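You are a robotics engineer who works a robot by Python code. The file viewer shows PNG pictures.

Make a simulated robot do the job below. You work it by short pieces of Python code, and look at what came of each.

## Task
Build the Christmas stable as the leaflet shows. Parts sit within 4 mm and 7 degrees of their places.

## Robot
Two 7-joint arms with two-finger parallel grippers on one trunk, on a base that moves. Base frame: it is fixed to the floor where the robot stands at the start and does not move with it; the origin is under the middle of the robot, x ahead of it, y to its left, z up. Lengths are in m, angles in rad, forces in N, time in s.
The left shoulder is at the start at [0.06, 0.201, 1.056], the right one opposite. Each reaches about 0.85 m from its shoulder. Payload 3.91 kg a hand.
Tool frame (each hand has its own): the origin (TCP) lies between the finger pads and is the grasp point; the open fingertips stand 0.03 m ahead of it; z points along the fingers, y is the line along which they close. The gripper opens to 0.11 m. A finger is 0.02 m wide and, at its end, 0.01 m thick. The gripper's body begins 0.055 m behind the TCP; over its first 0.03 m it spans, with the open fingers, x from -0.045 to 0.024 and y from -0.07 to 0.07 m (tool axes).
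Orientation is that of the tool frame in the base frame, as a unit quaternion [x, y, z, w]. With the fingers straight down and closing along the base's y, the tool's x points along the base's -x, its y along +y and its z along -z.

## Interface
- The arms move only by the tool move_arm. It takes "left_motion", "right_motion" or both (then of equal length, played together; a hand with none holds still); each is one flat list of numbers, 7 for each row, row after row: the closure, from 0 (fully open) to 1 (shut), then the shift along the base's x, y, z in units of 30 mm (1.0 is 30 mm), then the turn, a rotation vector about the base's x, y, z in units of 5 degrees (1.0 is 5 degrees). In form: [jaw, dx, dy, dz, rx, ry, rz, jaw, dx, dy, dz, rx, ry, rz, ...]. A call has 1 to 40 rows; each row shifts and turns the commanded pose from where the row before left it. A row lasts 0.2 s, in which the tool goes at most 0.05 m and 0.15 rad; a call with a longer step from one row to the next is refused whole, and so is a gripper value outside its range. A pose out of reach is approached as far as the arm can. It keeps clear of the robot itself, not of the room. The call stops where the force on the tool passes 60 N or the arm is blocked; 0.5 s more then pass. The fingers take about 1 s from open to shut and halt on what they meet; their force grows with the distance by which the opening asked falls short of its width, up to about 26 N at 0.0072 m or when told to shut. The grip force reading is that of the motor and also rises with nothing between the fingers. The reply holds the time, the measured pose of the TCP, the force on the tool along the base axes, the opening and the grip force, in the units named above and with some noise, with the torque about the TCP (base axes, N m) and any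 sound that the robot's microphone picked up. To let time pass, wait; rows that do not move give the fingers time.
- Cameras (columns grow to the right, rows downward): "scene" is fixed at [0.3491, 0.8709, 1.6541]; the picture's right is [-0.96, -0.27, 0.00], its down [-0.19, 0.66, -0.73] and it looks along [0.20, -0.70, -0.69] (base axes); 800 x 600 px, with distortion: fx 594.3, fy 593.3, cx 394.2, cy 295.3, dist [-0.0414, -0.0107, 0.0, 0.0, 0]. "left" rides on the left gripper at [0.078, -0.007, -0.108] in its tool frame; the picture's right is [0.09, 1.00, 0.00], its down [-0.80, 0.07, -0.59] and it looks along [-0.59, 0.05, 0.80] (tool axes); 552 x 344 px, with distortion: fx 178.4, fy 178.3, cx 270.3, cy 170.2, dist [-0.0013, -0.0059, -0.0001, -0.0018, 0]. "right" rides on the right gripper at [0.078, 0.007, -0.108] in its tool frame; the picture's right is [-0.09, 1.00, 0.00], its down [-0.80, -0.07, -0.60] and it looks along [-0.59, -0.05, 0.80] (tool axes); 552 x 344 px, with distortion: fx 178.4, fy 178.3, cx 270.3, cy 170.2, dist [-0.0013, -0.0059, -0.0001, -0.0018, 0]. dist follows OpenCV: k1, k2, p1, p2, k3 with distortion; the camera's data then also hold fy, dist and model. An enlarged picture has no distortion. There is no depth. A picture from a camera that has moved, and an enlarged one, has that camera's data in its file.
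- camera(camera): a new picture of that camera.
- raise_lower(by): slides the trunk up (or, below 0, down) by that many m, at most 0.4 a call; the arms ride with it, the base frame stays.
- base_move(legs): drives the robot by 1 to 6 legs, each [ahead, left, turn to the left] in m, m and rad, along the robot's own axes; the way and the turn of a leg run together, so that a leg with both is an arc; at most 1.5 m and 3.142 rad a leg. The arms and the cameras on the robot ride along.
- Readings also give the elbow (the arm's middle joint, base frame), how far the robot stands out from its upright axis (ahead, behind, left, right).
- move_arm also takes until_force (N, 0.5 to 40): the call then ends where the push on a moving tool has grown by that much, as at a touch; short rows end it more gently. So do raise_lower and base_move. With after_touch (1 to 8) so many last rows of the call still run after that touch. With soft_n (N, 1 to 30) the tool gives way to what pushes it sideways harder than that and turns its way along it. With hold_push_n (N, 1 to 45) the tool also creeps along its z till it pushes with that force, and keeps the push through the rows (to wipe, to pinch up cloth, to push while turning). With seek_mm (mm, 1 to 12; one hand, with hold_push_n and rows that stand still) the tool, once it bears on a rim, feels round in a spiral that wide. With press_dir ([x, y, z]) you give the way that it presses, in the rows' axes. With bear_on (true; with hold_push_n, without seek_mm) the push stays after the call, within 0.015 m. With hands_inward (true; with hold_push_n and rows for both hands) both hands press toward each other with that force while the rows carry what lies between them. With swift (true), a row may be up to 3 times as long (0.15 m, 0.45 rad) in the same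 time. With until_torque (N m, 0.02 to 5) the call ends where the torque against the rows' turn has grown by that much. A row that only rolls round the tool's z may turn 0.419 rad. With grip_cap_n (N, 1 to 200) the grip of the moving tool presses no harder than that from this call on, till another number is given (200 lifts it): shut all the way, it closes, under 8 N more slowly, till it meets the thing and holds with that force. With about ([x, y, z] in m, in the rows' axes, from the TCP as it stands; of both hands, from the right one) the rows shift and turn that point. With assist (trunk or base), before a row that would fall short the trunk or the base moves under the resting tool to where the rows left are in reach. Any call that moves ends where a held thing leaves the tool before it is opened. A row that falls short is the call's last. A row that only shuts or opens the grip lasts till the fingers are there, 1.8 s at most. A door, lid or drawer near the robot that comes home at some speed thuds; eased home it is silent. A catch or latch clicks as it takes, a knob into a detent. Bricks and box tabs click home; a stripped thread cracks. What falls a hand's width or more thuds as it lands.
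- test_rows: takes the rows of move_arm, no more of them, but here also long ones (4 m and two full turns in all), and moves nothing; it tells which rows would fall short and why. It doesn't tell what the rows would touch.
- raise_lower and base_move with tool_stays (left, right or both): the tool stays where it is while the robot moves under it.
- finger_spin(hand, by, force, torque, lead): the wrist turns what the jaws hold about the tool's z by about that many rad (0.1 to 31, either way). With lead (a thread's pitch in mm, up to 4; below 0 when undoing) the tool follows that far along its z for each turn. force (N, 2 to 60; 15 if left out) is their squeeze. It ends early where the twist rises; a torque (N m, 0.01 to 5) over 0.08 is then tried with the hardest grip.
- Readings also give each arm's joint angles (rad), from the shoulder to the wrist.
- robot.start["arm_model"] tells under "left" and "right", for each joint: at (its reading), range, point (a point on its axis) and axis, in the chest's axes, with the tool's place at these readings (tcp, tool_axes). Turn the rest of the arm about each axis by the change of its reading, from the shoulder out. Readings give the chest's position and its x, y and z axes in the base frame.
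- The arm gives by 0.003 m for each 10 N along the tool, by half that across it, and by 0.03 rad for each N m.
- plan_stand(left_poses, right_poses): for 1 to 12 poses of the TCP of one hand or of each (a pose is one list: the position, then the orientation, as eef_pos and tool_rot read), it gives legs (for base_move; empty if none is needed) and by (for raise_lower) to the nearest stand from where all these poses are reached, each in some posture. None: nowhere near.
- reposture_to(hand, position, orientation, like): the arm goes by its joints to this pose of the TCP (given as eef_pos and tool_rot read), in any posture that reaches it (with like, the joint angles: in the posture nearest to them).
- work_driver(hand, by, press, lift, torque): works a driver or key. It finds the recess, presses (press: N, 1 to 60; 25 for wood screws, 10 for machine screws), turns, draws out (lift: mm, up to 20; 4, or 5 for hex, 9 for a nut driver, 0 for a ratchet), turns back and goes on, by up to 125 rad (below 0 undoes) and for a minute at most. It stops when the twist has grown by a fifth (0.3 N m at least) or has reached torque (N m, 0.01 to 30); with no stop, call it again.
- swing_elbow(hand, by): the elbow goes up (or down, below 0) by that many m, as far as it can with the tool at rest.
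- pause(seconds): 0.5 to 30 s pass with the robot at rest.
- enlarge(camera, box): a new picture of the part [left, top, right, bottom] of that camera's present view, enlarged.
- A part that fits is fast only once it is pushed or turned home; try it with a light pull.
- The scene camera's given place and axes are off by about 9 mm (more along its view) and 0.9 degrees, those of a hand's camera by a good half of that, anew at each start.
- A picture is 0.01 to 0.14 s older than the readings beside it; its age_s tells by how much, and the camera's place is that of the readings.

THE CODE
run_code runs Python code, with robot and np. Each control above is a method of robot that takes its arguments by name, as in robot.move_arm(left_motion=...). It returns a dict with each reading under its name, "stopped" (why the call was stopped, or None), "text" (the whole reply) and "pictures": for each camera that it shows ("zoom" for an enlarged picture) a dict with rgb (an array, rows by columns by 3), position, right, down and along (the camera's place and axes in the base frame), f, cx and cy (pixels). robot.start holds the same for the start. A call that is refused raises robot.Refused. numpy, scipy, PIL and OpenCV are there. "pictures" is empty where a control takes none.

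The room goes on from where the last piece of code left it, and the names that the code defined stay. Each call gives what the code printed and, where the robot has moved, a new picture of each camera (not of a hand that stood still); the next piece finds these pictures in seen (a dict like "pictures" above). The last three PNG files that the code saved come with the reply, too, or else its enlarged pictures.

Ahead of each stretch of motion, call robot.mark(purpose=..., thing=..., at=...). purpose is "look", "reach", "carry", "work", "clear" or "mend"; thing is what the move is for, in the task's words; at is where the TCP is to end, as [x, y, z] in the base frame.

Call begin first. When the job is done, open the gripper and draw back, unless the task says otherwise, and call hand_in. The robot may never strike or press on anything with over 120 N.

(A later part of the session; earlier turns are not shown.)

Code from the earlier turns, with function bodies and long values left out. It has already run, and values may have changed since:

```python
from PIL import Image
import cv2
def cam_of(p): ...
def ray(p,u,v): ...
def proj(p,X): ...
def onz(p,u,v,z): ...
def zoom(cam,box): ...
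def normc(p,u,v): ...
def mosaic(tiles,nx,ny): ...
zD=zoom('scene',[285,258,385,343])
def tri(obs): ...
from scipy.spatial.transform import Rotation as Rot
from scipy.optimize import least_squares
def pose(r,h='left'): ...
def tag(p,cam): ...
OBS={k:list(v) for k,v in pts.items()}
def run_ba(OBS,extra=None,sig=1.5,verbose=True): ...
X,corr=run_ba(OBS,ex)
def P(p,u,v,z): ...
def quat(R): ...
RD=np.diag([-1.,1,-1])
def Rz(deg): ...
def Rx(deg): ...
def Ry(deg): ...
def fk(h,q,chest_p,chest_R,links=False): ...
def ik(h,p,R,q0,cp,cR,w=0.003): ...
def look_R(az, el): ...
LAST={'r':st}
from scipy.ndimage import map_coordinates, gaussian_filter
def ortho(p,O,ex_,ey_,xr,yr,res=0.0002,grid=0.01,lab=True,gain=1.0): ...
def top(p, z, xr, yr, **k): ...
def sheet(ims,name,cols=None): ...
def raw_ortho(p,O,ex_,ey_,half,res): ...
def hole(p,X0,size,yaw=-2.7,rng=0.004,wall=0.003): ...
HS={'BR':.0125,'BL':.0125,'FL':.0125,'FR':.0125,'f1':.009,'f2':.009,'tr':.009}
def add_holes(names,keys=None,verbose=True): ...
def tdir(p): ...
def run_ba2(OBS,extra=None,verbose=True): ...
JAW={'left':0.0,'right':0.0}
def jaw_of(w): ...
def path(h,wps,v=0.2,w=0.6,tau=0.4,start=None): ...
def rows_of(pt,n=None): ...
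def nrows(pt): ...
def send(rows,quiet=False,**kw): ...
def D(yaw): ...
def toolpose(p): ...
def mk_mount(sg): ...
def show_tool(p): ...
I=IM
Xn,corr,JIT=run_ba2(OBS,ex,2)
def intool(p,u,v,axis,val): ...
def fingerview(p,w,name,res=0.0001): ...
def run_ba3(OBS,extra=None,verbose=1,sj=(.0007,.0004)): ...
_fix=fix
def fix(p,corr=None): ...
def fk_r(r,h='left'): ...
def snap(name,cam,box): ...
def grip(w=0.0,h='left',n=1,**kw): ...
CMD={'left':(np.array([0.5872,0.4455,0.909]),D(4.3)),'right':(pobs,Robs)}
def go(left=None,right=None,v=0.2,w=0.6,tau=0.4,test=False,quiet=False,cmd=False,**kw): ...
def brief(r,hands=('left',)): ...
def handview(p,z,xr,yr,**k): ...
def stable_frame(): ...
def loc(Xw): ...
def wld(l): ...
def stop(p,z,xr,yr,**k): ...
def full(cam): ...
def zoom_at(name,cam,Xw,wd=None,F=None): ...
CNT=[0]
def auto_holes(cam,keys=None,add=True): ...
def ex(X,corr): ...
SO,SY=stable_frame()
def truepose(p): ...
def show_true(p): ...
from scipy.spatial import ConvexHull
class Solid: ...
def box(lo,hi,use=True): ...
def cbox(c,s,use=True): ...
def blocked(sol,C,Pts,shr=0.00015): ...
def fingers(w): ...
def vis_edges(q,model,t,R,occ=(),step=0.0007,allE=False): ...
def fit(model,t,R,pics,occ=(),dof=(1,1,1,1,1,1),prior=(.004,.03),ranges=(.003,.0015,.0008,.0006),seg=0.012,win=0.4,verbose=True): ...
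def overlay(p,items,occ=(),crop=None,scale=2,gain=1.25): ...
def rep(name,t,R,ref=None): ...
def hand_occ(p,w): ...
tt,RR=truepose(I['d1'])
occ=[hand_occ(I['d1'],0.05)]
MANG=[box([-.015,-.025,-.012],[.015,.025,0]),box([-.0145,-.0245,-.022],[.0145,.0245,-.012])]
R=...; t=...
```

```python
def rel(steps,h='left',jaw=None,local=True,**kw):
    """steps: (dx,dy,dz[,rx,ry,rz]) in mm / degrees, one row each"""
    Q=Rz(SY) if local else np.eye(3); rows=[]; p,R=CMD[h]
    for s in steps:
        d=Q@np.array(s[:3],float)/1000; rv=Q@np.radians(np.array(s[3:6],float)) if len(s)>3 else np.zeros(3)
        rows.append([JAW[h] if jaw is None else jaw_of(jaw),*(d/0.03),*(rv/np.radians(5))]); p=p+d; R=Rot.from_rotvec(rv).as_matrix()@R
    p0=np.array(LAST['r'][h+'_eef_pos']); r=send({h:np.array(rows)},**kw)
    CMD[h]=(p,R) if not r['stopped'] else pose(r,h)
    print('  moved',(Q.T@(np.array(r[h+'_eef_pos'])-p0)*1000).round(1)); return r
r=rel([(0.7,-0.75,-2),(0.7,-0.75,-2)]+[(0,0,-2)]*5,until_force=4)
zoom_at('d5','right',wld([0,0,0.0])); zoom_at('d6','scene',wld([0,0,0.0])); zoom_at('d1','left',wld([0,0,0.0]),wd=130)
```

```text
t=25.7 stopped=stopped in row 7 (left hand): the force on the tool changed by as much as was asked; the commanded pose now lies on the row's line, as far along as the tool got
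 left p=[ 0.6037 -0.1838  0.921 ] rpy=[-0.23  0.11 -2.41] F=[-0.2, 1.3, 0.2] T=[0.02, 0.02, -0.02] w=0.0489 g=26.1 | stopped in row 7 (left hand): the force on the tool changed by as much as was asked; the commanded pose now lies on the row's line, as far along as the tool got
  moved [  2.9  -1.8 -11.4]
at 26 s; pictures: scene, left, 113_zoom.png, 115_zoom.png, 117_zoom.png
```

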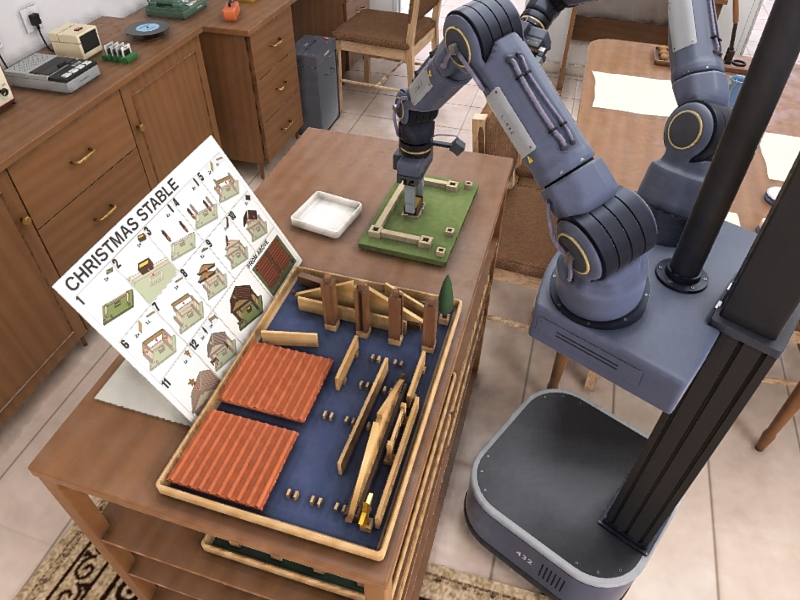

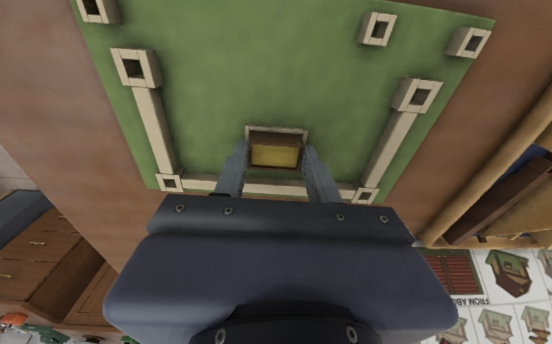

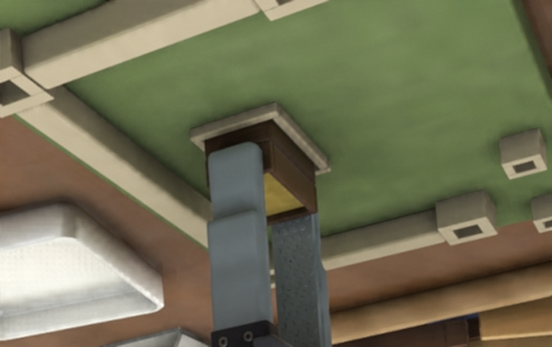

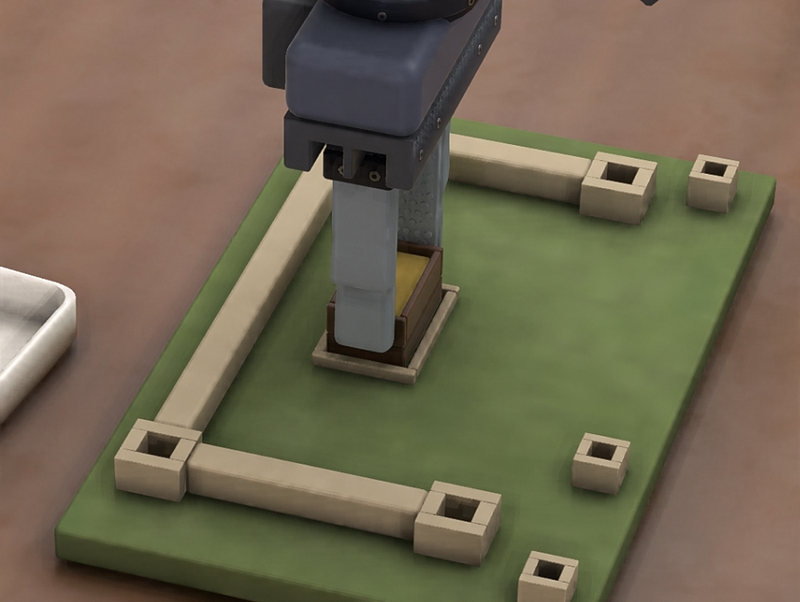

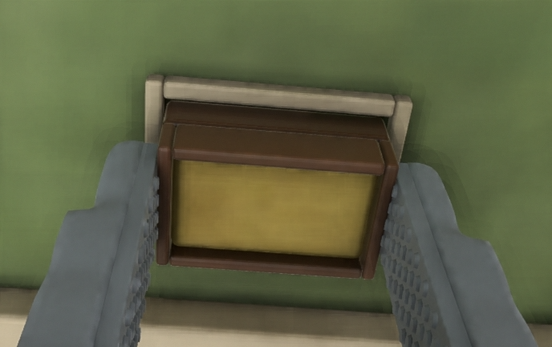

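```python
robot.mark(purpose='clear',thing='manger',at=[0.604,-0.184,0.97])
r=grip(0.066,quiet=True)
pA=np.array([X['pA'][0],X['pA'][1],1.035]); print(pA)
robot.mark(purpose='reach',thing='rear post',at=list(pA))
r=go([([0.604,-0.183,0.97],None,0.066,0.15),([0.63,0.02,1.06],D(0),0.05),([pA[0],pA[1]-0.02,1.06],D(0),0.044),(pA,D(0),0.044,0.1)],v=0.22)
zoom_at('e1','left',X['pA']-[0,0,0.01],wd=120); zoom_at('e2','left',X['pB']-[0,0,0.01],wd=120); snap('e3','left',[170,0,390,130])
```

```text
[0.6553 0.1942 1.035 ]
t=31.0 stopped=None
 left p=[0.6556 0.1919 1.0377] rpy=[ 0.34 -0.23  0.11] F=[-0.6, -0.5, -0.7] T=[-0.01, -0.01, -0.02] w=0.044 g=0.1
at 31 s; pictures: scene, left, 122_zoom.png, 124_zoom.png, 125_zoom.png
```

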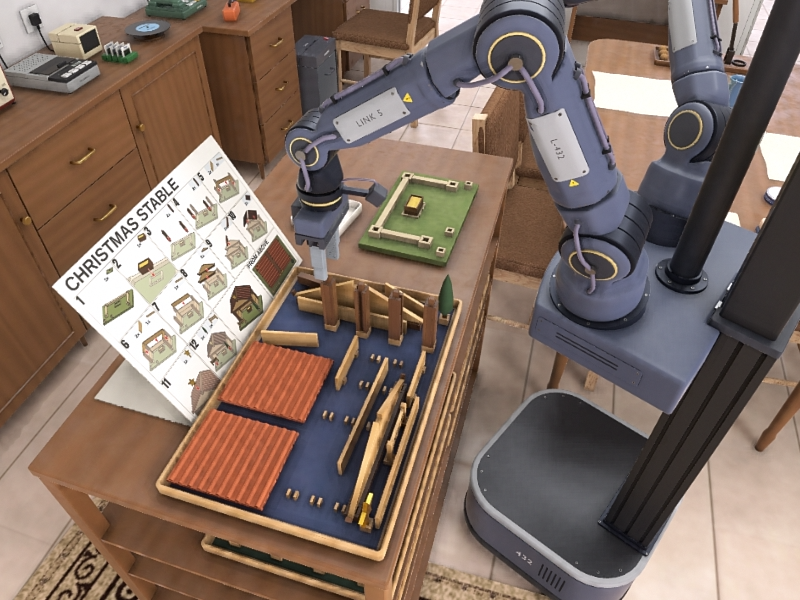

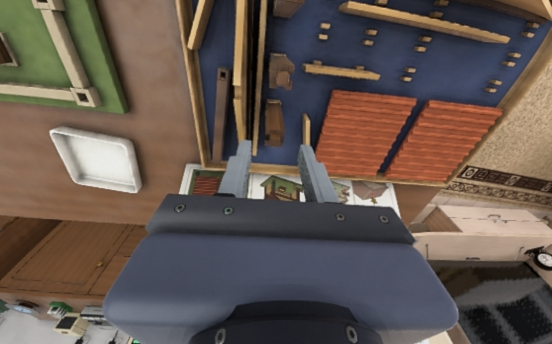

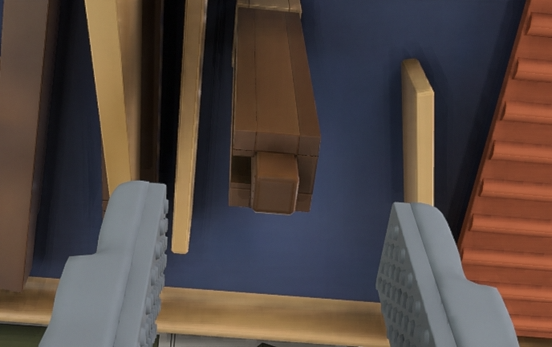

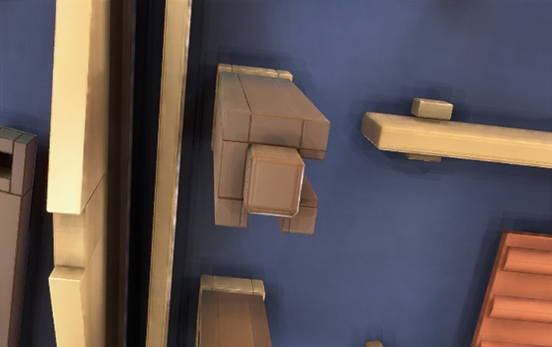

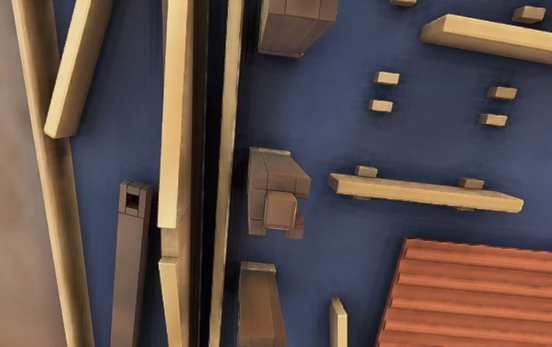

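```python
zoom_at('e4','scene',X['pA']-[0,0,0.05])
sheet([top(I['e2'],z,(0.58,0.612),(0.178,0.212),res=0.00008,grid=0.002,gain=1.4) for z in (0.9785,0.9885)]+[top(I['e1'],0.9785,(0.64,0.672),(0.178,0.212),res=0.00008,grid=0.002,gain=1.4)],'o1.png')
sheet([ortho(p,[0,0.206,0],[1,0,0],[0,0,1],(0.68,0.58),(1.0,0.86),res=0.0002,grid=0.005,gain=1.3) for p in (zD,I['b4'])],'o2.png')
print(X['pA'],X['pB'])
```

```text
[0.6553 0.1942 0.9882] [0.5953 0.1949 0.9882]
at 31 s; pictures: o1.png, o2.png
```

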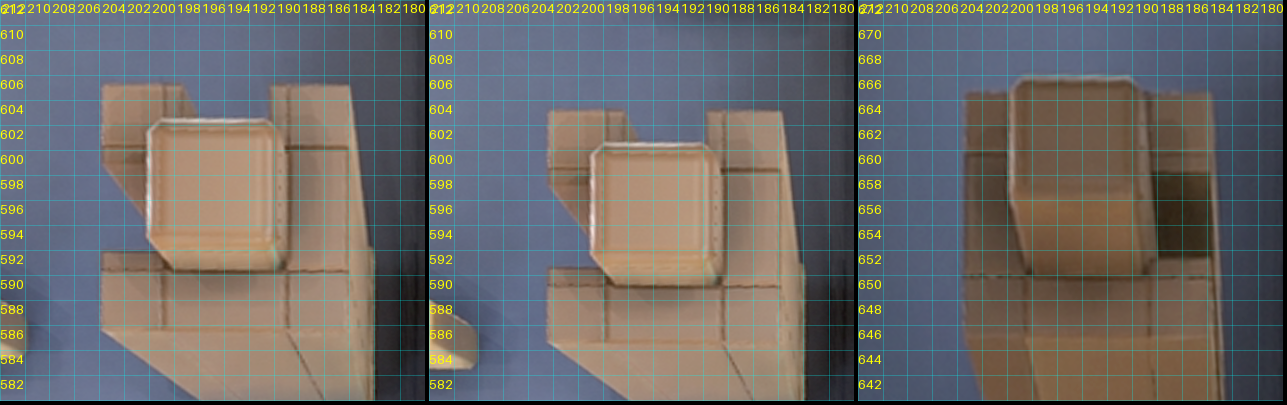

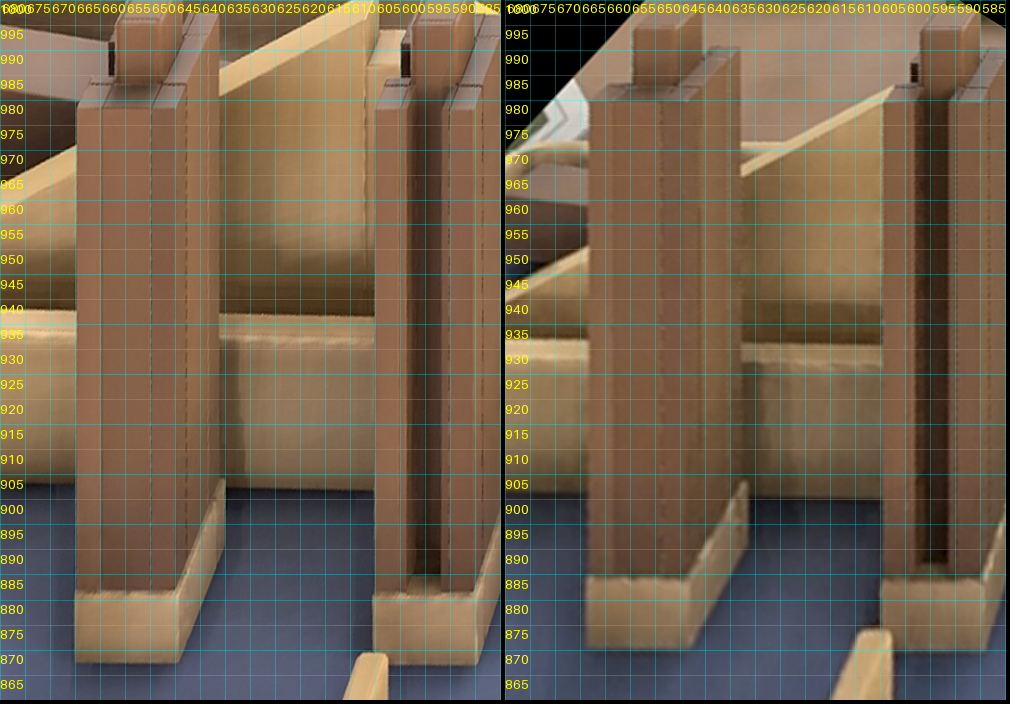

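```python
def anchor(p,h=None): CMD[h or p['cam']]=truepose(p)
anchor(I['e1']); print(CMD['left'][0])
robot.mark(purpose='reach',thing='rear post',at=[0.6549,0.1954,0.981])
r=go([([0.6549,0.1954,1.015],D(0),None,0.08),([0.6549,0.1954,0.981],None,None,0.08)],cmd=True)
if abs(r['left_wrist_force'][2])<3:
    r=grip(0.0)
    zoom_at('e5','left',[0.655,0.195,0.95],wd=120); zoom_at('e6','scene',[0.655,0.195,0.93])
```

```text
[0.6543 0.193  1.0362]
t=32.5 stopped=None
 left p=[0.6552 0.1958 0.9807] rpy=[-0.23  0.11  0.11] F=[0.6, -0.5, 0.3] T=[0.02, -0.01, -0.02] w=0.044 g=0.0
t=33.8 stopped=None
 left p=[0.6554 0.1957 0.981 ] rpy=[-0.46  0.12  0.11] F=[-0.1, -2.1, 0.9] T=[-0.15, 0.0, 0.0] w=0.0195 g=25.7 | meanF [[-0.07, -0.74, 0.23]]
at 34 s; pictures: scene, left, 132_zoom.png, 134_zoom.png
```

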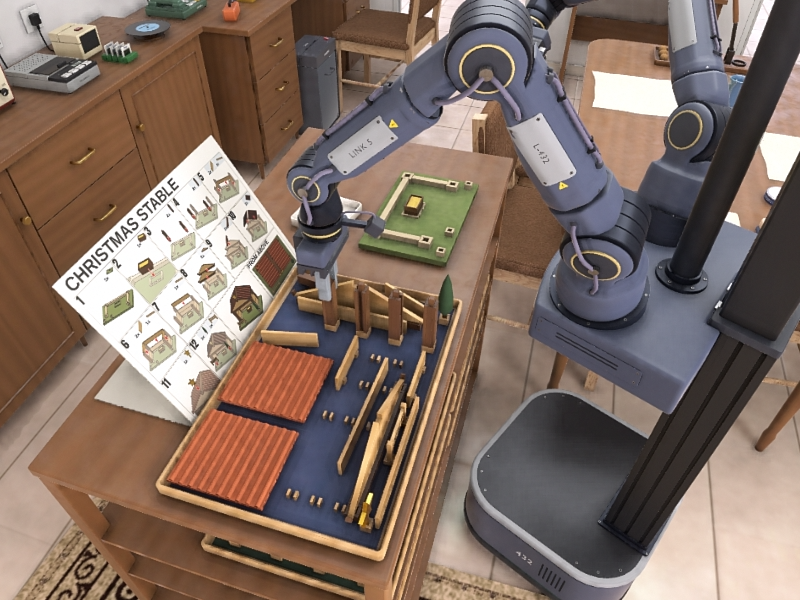

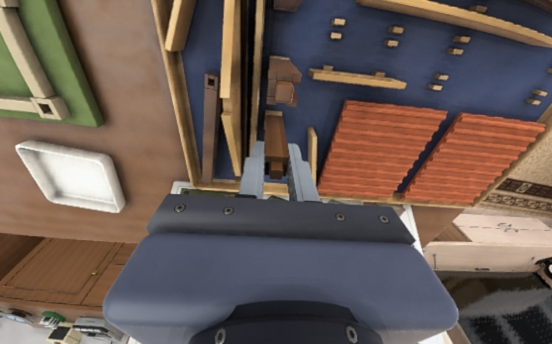

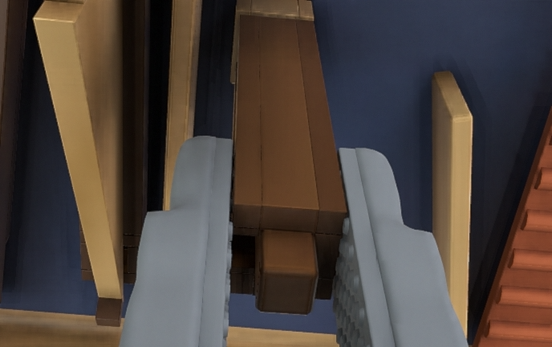

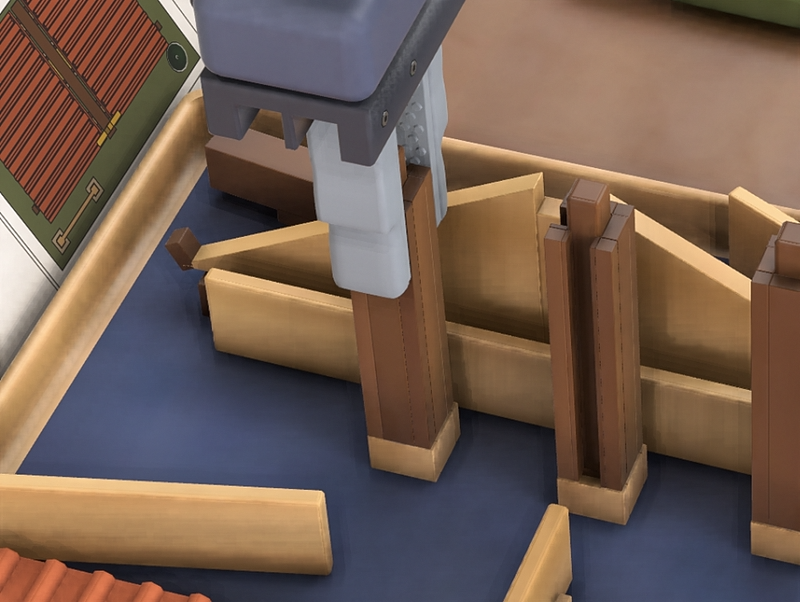

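```python
tgt=X['BL'].copy(); tgt[2]=1.009; Rt=D(SY-90)
robot.mark(purpose='carry',thing='rear post',at=list(tgt))
r=go([([0.655,0.1954,1.01],None,None,0.07),([0.655,0.193,1.085],None,None,0.18),([0.657,0.08,1.09],D(-45)),([tgt[0],tgt[1]+0.005,1.06],Rt),(tgt,Rt,None,0.1)],cmd=True)
def localize(cam='left',keys=None,sj=(.001,.001),upd=True):
    o=auto_holes(cam,keys)
    if not o: return None
    k0=tdir(next(iter(o.values()))[0])
    def f(j):
        e=[(proj(_fix(dict(p,jit=j)),X[k])-(u,v))/0.4 for k,(p,u,v) in o.items()]
        return np.concatenate([np.ravel(e),j/np.array([sj[0]]*3+[sj[1]]*3)])
    s=least_squares(f,np.zeros(6),x_scale=.001,loss='soft_l1',f_scale=2); JIT[k0]=s.x
    print(cam,'jit',(s.x*1000).round(2),'res',np.abs(s.fun[:-6]).max().round(1))
    return next(iter(o.values()))[0]
pl=localize('left'); pr=localize('right'); show_true(pl)
c_=wld([0.055,0.11,0.02])
zoom_at('f1','left',c_+[0,0,0.03],wd=130); zoom_at('f2','right',c_+[0,0,0.02]); zoom_at('f3','scene',c_+[0,0,0.03])
```

```text
t=38.8 stopped=None
 left p=[ 0.6605 -0.075   1.0085] rpy=[ -0.32  -0.01 -92.27] F=[-0.2, 0.8, 0.7] T=[0.04, -0.01, -0.02] w=0.0195 g=26.2
FL [-2.12  1.01] [12.6 12.6] 0.96; f1 [-2.28  1.07] [9. 9.] 0.96; f2 [-2.26  0.98] [9. 9.] 0.96; 
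left jit [-0.33 -0.44  0.33  1.81 -1.09 -0.49] res 0.5
BR [ 0.07 -0.04] [12.4 12.3] 0.95; FL [-0.15 -0.41] [12.4 12. ] 0.93; FR [-0.03 -0.08] [12.5 12.3] 0.96; f1 [0.06 0.01] [8.9 8.4] 0.93; f2 [-0.01 -0.28] [8.8 8.4] 0.94; tr [ 0.01 -0.15] [8.7 8.6] 0.95; 
right jit [ 0.4   0.23 -0.59  0.23  0.01 -0.55] res 0.7
true tool [ 0.6597 -0.0747  1.0076] local [ 55.53 110.44 117.36] [ -0.42   0.08 -90.09]
at 39 s; pictures: scene, left, 154_zoom.png, 156_zoom.png, 158_zoom.png
```

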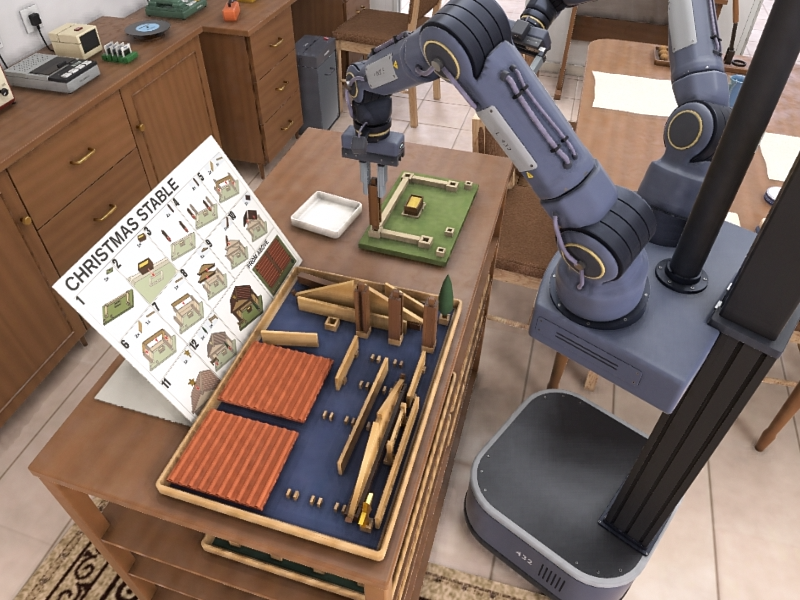

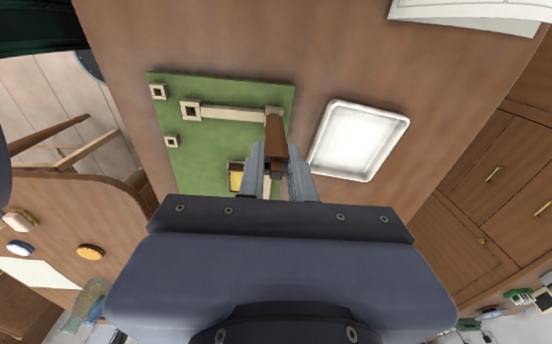

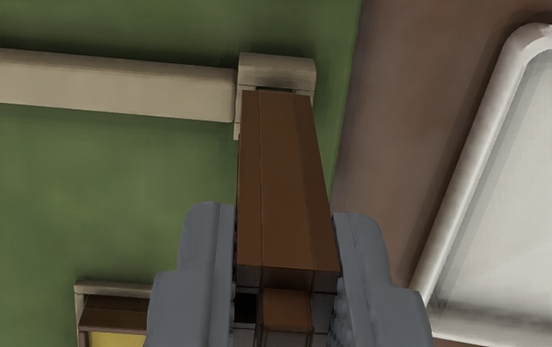

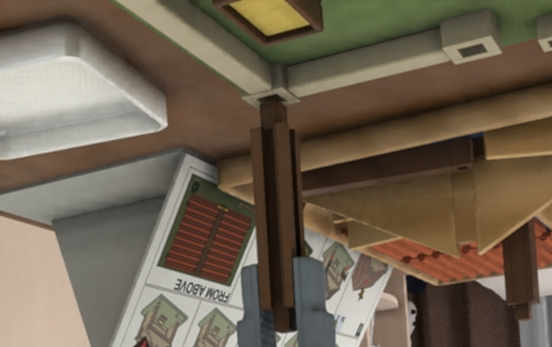

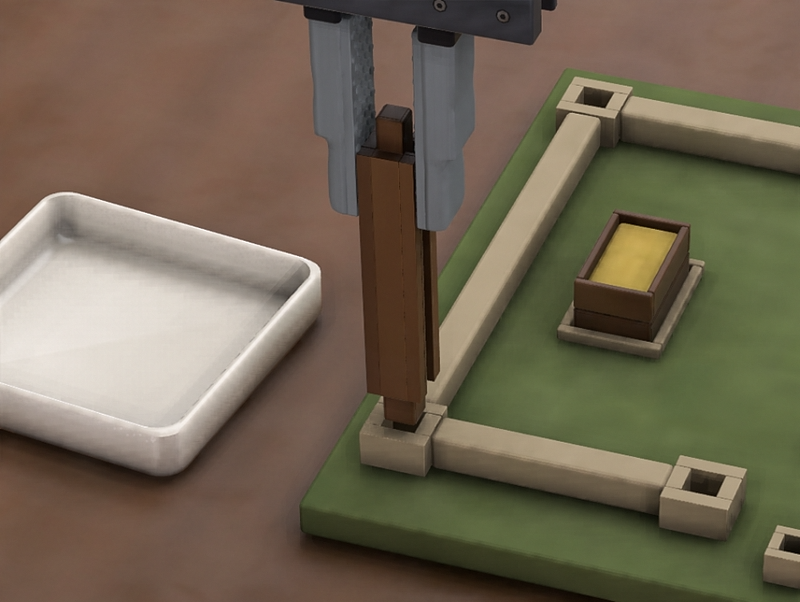

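```python
PH=0.096
POST=[box([-.01,-.01,0],[.01,.01,PH]),box([-.0055,-.0055,-.012],[.0055,.0055,0]),box([-.005,-.005,PH],[.005,.005,PH+.010])]
def sock(k): 
    s=0.012 if HS[k]>0.01 else 0.0085
    return ([box([-s,-s,-.014 if k not in('f1','f2') else -.012],[s,s,0])],X[k],Rz(SY))
tt,RR=truepose(pl); occ=[hand_occ(pl,0.02)]
t,R=fit(POST,tt+RR@np.array([0,0,0.0025+PH]),Rz(SY),[I['f1'],I['f2'],I['f3']],occ,prior=(.003,.01),ranges=(.002,.001,.0006)); rep('post',t,R)
print(RR.T@(t-tt))
sheet([overlay(I[n],[(POST,t,R),sock('BL')],occ,crop=40,scale=s) for n,s in (('f1',2.5),('f2',3),('f3',2))],'o1.png')
```

```text
fit n [36, 30, 39] med mm [0.17, 0.39, 0.13] sd [0.08 0.17 0.18 2.54 1.41 5.95]
post world [ 0.6585 -0.0742  0.9074] local [ 54.32 110.95  17.17] rpy [0.47 0.68 0.31]
[ 0.0004 -0.0005  0.1002]
at 39 s; pictures: o1.png
```

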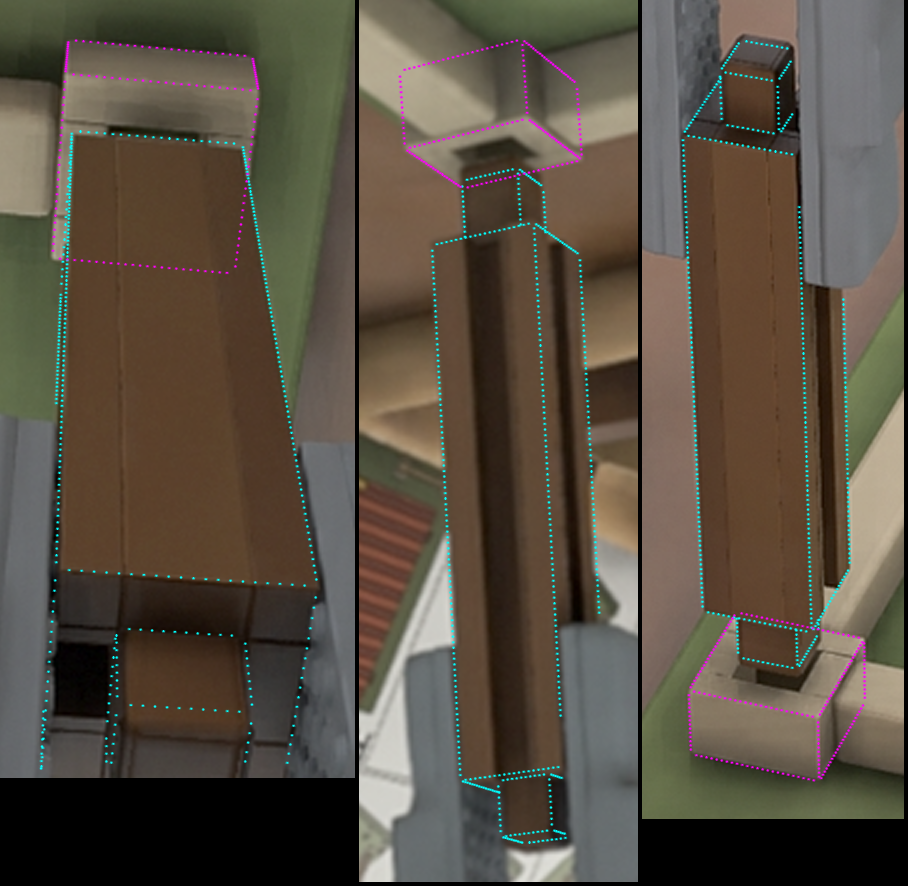

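```python
PH=0.098
POST=[box([-.01,-.01,0],[.01,.01,PH]),box([-.0055,-.0055,-.013],[.0055,.0055,0]),box([-.005,-.005,PH],[.005,.005,PH+.010])]
t,R=fit(POST,t-[0,0,0.0005],Rz(SY),[I['f1'],I['f2'],I['f3']],occ,prior=(.003,.01),ranges=(.0015,.001,.0006)); rep('post',t,R)
print(RR.T@(t-tt), 'tenon end',(loc(t+R@np.array([0,0,-.013]))*1000).round(2))
sheet([overlay(I[n],[(POST,t,R),sock('BL')],occ,crop=40,scale=s) for n,s in (('f1',2.5),('f2',3.4),('f3',2.4))],'o1.png')
```

```text
fit n [35, 34, 41] med mm [0.12, 0.21, 0.16] sd [0.06 0.12 0.14 2.07 1.15 5.85]
post world [ 0.6586 -0.0743  0.9067] local [ 54.39 110.78  16.53] rpy [0.01 0.53 0.52]
[ 0.0002 -0.0004  0.1008] tenon end [ 54.27 110.78   3.53]
at 39 s; pictures: o1.png
```

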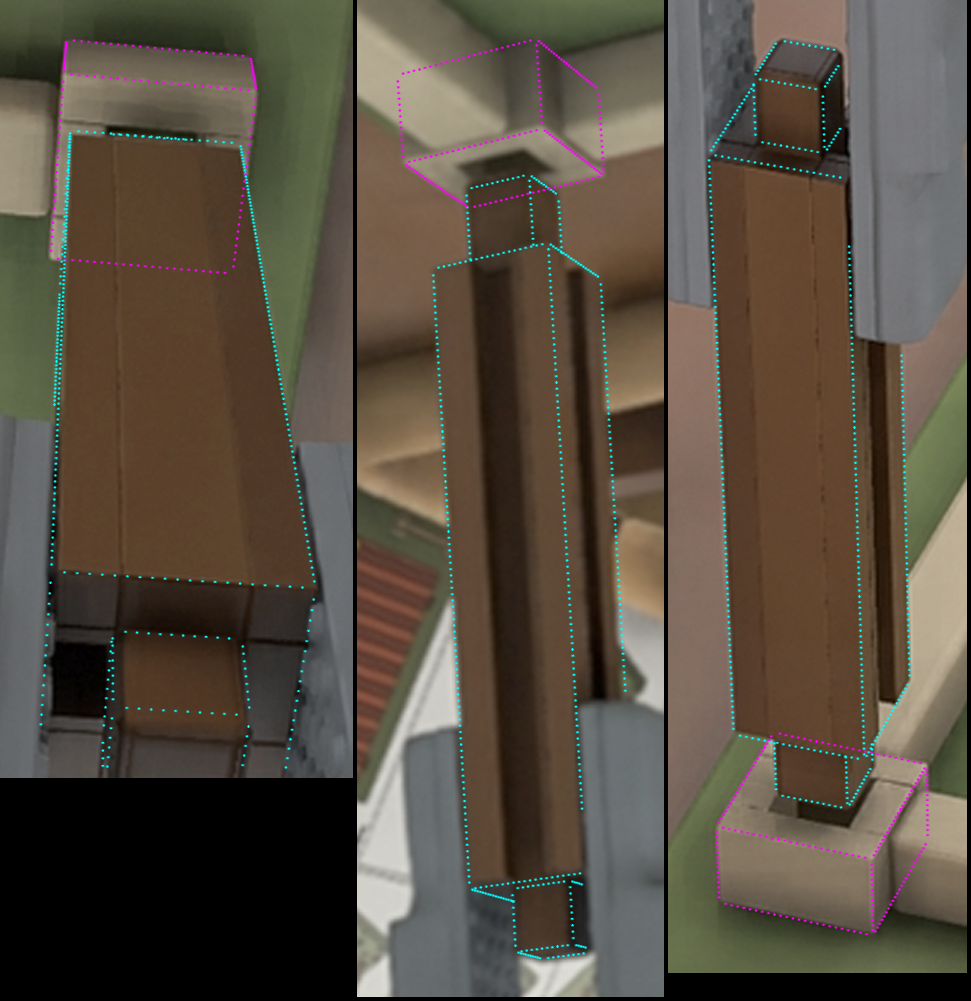

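```python
r=rel([(0,-0.8,-1,0,-0.35,0),(0,0,-0.7)]+[(0,0,-2.5)]*7,until_force=4)
zoom_at('f2','right',c_+[0,0,0.02]); zoom_at('f3','scene',c_+[0,0,0.03])
```

```text
t=41.4 stopped=stopped in row 9 (left hand): the force on the tool changed by as much as was asked; the commanded pose now lies on the row's line, as far along as the tool got
 left p=[ 0.659  -0.0755  0.9923] rpy=[  0.     0.   -92.27] F=[-0.8, -0.8, 2.6] T=[-0.09, 0.01, -0.02] w=0.0195 g=26.1 | stopped in row 9 (left hand): the force on the tool changed by as much as was asked; the commanded pose now lies on the row's line, as far along as the tool got
  moved [ -1.5  -0.6 -16.2]
at 41 s; pictures: scene, left, 162_zoom.png, 164_zoom.png
```

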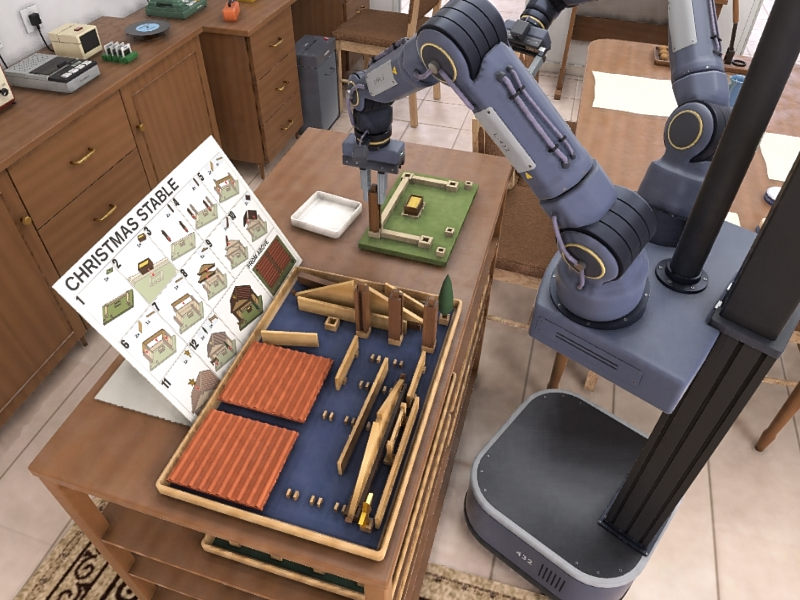

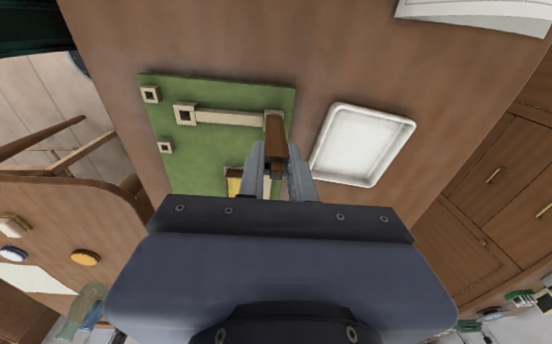

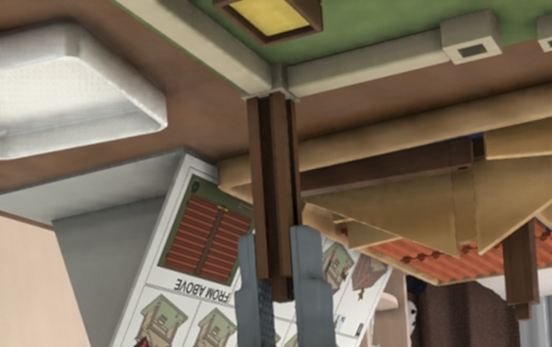

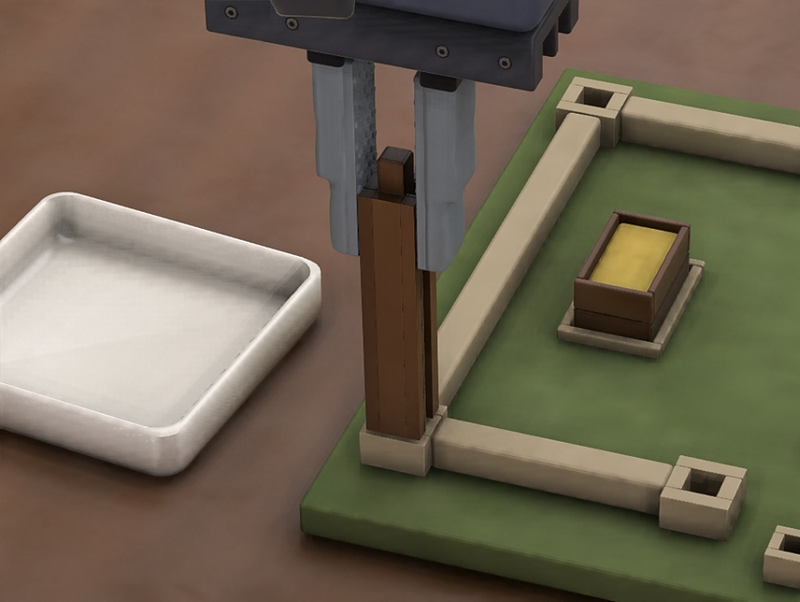

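```python
robot.mark(purpose='clear',thing='rear post',at=[0.659,-0.075,1.045])
r=grip(0.042,quiet=True)
pB=np.array([0.5951,0.1953,0.9815])
robot.mark(purpose='reach',thing='rear post',at=list(pB))
p0=pose(r)[0]
r=go([([p0[0],p0[1],1.055],None,0.042,0.15),([0.60,0.17,1.06],D(-90)),([pB[0],pB[1],1.035],None,None,0.12),(pB,None,None,0.08)],v=0.22)
zoom_at('g1','left',pB-[0,0,0.03],wd=120); zoom_at('g2','scene',pB-[0,0,0.04])
zoom_at('f2','right',c_+[0,0,0.02]); zoom_at('f3','scene',c_+[0,0,0.03])
t,R=fit(POST,X['BL'],Rz(SY),[I['f2'],I['f3']],prior=(.003,.01),ranges=(.0015,.001,.0006)); rep('post',t,R)
show_tool(I['g1'])
sheet([Image.fromarray(I['g1']['rgb']),Image.fromarray(I['g2']['rgb'])],'o1.png')
```

```text
t=45.8 stopped=None
 left p=[0.5936 0.1957 0.9819] rpy=[ -0.     0.16 -90.08] F=[-1.1, -0.4, -0.5] T=[0.0, -0.01, 0.02] w=0.0417 g=0.0
fit n [37, 19] med mm [0.27, 0.42] sd [0.16 0.29 0.14 5.23 2.76 8.56]
post world [ 0.6592 -0.0749  0.8906] local [ 55.02 110.21   0.4 ] rpy [ 0.1  -0.07 -0.06]
tool [0.5929 0.1946 0.9806] [  0.01   0.25 -90.  ]
at 46 s; pictures: scene, left, o1.png
```

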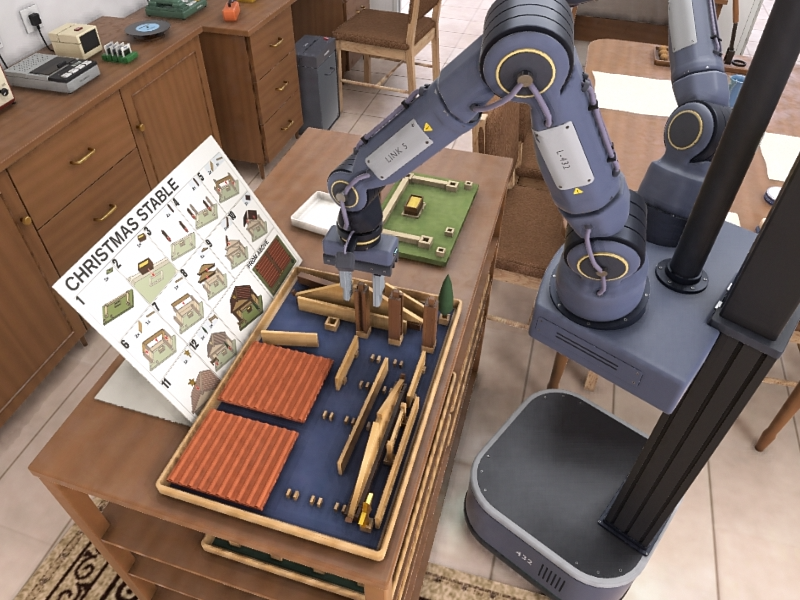

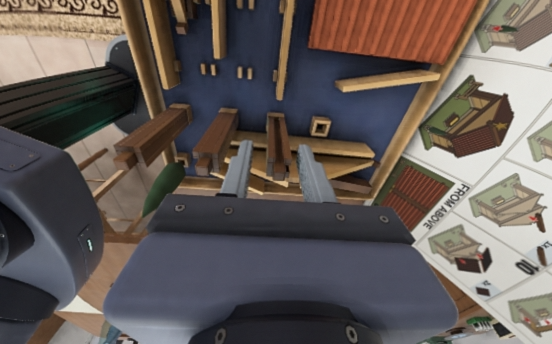

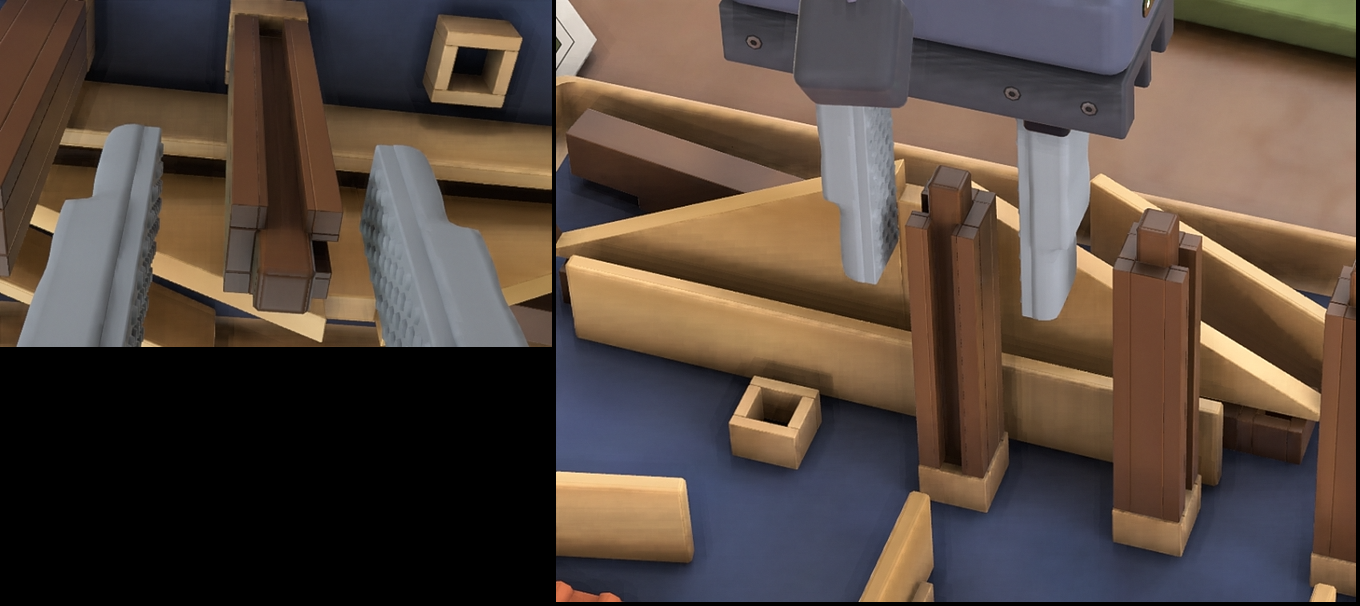

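```python
r=rel([(1.7,0,0)],local=False,quiet=True)
r=grip(0.0)
assert 0.018<r['left_gripper_width']<0.021
def carry_post(k,yaw,via):
    p0=CMD['left'][0]; tgt=X[k].copy(); tgt[2]=1.0095; Rt=D(yaw)
    robot.mark(purpose='carry',thing='rear post' if k[0]=='B' else 'front post',at=list(tgt))
    return go([(p0+[0,0,0.028],None,None,0.07),([p0[0],p0[1]-0.002,1.085],None,None,0.18)]+via+[([tgt[0],tgt[1]+0.003,1.055],Rt),(tgt,Rt,None,0.1)],cmd=True)
def look_post(k,cams=('left','right','scene')):
    global pl,t,R
    pl=localize('left'); pr=localize('right'); show_true(pl); c_=X[k]+[0,0,0.05]
    ps=[zoom_at('f'+c[0],c,c_,wd=130 if c=='left' else None) for c in cams]
    if 'right' in cams: ps.append(zoom_at('fr2','right',X[k]+[0,0,0.01]))
    tt,RR=truepose(pl); occ=[hand_occ(pl,0.02)]+OCC
    t,R=fit(POST,tt+RR@np.array([0,0,0.003+PH]),Rz(SY),ps,occ,prior=(.003,.01),ranges=(.003,.0015,.001,.0006)); rep('post',t,R)
    e=loc(t+R@np.array([0,0,-.013]))-loc(X[k]); print('in hand',RR.T@(t-tt),'tenon end off',(e*1000).round(2))
    sheet([overlay(p,[(POST,t,R),sock(k)],occ,crop=40,scale=2) for p in ps],'o1.png')
OCC=[(POST,X['BL'],Rz(SY))]
r=carry_post('BR',SY,[([0.60,-0.05,1.09],D(-35)),([0.61,-0.2,1.085],D(SY))])
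look_post('BR')
```

```text
moved [ 1.9 -0.6 -0.8]
t=47.3 stopped=None
 left p=[0.5956 0.1955 0.981 ] rpy=[  0.    -0.16 -90.  ] F=[-0.3, -0.5, 0.2] T=[0.0, 0.0, 0.04] w=0.0198 g=26.2 | meanF [[0.1, 0.04, -0.05]]
t=52.5 stopped=None
 left p=[ 0.65   -0.2966  1.0087] rpy=[-0.23  0.11 -2.18] F=[-0.8, 0.3, -0.7] T=[0.04, 0.02, 0.01] w=0.0198 g=26.1
FL [-0.05  0.57] [12.6 12.5] 0.95; 
left jit [-0.12 -0.01 -0.    0.03 -0.26 -0.26] res 0.0
FL [-0.12 -0.2 ] [12.4 12. ] 0.93; FR [0.05 0.05] [12.5 12.3] 0.95; f1 [0.03 0.22] [8.7 8.5] 0.93; f2 [ 0.03 -0.07] [8.8 8.4] 0.94; tr [0.08 0.1 ] [8.7 8.6] 0.95; 
right jit [ 0.15 -0.05 -0.77 -0.03 -0.24 -0.33] res 0.5
true tool [ 0.6503 -0.2951  1.0071] local [  54.91 -110.16  116.94] [-0.14  0.14  0.07]
fit n [39, 26, 27, 19] med mm [0.13, 0.28, 0.12, 0.2] sd [0.08 0.09 0.19 1.29 1.8  5.05]
post world [ 0.6514 -0.2953  0.9041] local [  56.05 -110.3    13.87] rpy [-0.    0.07  0.76]
in hand [-0.0014  0.0001  0.1031] tenon end off [ 1.03 -0.28  0.87]
at 53 s; pictures: scene, left, o1.png
```

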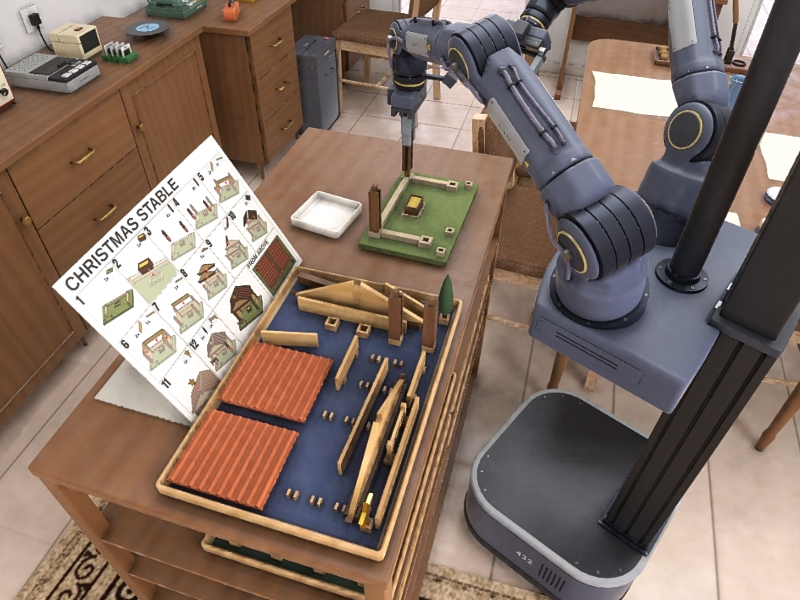

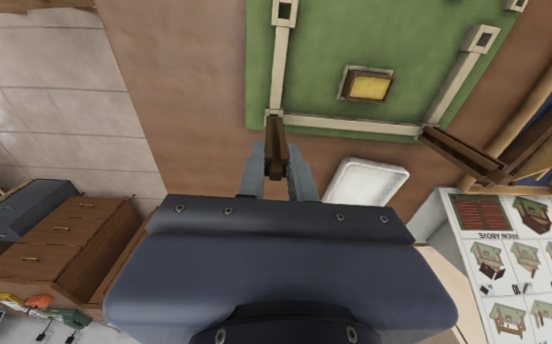

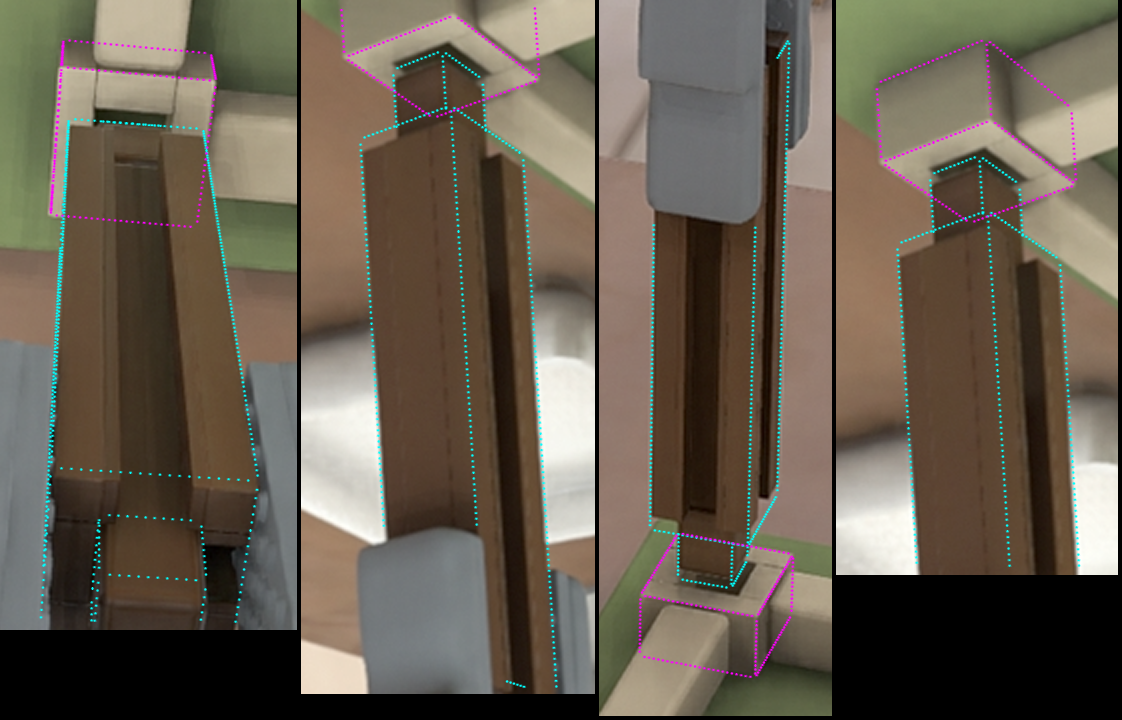

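```python
def score_setup(model,t,R,pics,occ):
    S=[]
    for p in pics:
        q=fix(p); g=cv2.GaussianBlur(np.sqrt(p['rgb'].astype(np.float32)),(0,0),1.2); gx=cv2.Sobel(g,cv2.CV_32F,1,0)/8; gy=cv2.Sobel(g,cv2.CV_32F,0,1)/8
        Pm=[];N=[];W=[]
        for pm,uv,sil in vis_edges(q,model,t,R,occ):
            dv=uv[-1]-uv[0]
            if np.linalg.norm(dv)<3: continue
            Pm.append(pm); N.append(np.tile(np.array([-dv[1],dv[0]])/np.linalg.norm(dv),(len(pm),1))); W.append(np.full(len(pm),(1 if sil else 0.5)*min(1,(25/len(pm))**0.5)))
        if Pm: S.append((q,gx,gy,np.concatenate(Pm),np.concatenate(N),np.concatenate(W)))
    return S
def score(S,t,R):
    tot=0
    for q,gx,gy,Pm,N,W in S:
        uv=proj(q,Pm@R.T+t).astype(np.float32)[None]
        a_=cv2.remap(gx,uv[...,0],uv[...,1],cv2.INTER_LINEAR)[0]; b_=cv2.remap(gy,uv[...,0],uv[...,1],cv2.INTER_LINEAR)[0]
        m=np.linalg.norm(a_*N[:,:1]+b_*N[:,1:],axis=1); tot+=(W*np.tanh(m/0.5)).sum()
    return tot
def search(model,t,R,pics,occ=(),rng=(.003,.003,.003),step=0.0005,axes=None,rots=((0,0,0),),pivot=None):
    S=score_setup(model,t,R,pics,occ); A=np.eye(3) if axes is None else axes; best=(-1,)
    gr=[np.arange(-int(round(r_/step)),int(round(r_/step))+1)*step for r_ in rng]
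    for rv in rots:
        dR=Rot.from_rotvec(A@np.radians(rv)).as_matrix(); R2=dR@R; t1=t if pivot is None else pivot+dR@(t-pivot)
        for x in gr[0]:
            for y in gr[1]:
                for z in gr[2]:
                    t2=t1+A@np.array([x,y,z]); s=score(S,t2,R2)
                    if s>best[0]: best=(s,t2,R2)
    return best[1],best[2]
def fit_post(k,ps):
    global t,R
    tt,RR=truepose(pl); occ=[hand_occ(pl,0.02)]+OCC
    R0=RR@RD.T; R0=R0@Rz(-90*round(Rot.from_matrix(Rz(-SY)@R0).as_euler('xyz',degrees=True)[2]/90))
    t,R=search(POST,tt+RR@np.array([0,0,0.003+PH]),R0,ps,occ,rng=(.003,.003,.003))
    t,R=fit(POST,t,R,ps,occ,prior=(.002,.01),ranges=(.001,.0006,.0005)); rep('post',t,R)
    e=loc(t+R@np.array([0,0,-.013]))-loc(X[k]); print('in hand',RR.T@(t-tt),'tenon end off',(e*1000).round(2))
    sheet([overlay(p,[(POST,t,R),sock(k)],occ,crop=40,scale=2) for p in ps],'o1.png'); return e*1000
def look_post(k,cams=('left','right','scene')):
    global pl
    pl=localize('left'); pr=localize('right'); show_true(pl); c_=X[k]+[0,0,0.05]
    ps=[zoom_at('f'+c[0],c,c_,wd=130 if c=='left' else None) for c in cams]
    if 'right' in cams: ps.append(zoom_at('fr2','right',X[k]+[0,0,0.01]))
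    return fit_post(k,ps)
e=fit_post('BR',[I[n] for n in ('fl','fr','fs','fr2')])
```

```text
fit n [36, 26, 29, 18] med mm [0.14, 0.26, 0.11, 0.19] sd [0.08 0.08 0.11 1.32 1.73 5.6 ]
post world [ 0.6514 -0.2953  0.9064] local [  56.01 -110.31   16.25] rpy [0.07 0.08 0.5 ]
in hand [-0.0014  0.0001  0.1007] tenon end off [ 0.99 -0.28  3.24]
at 53 s; pictures: o1.png
```

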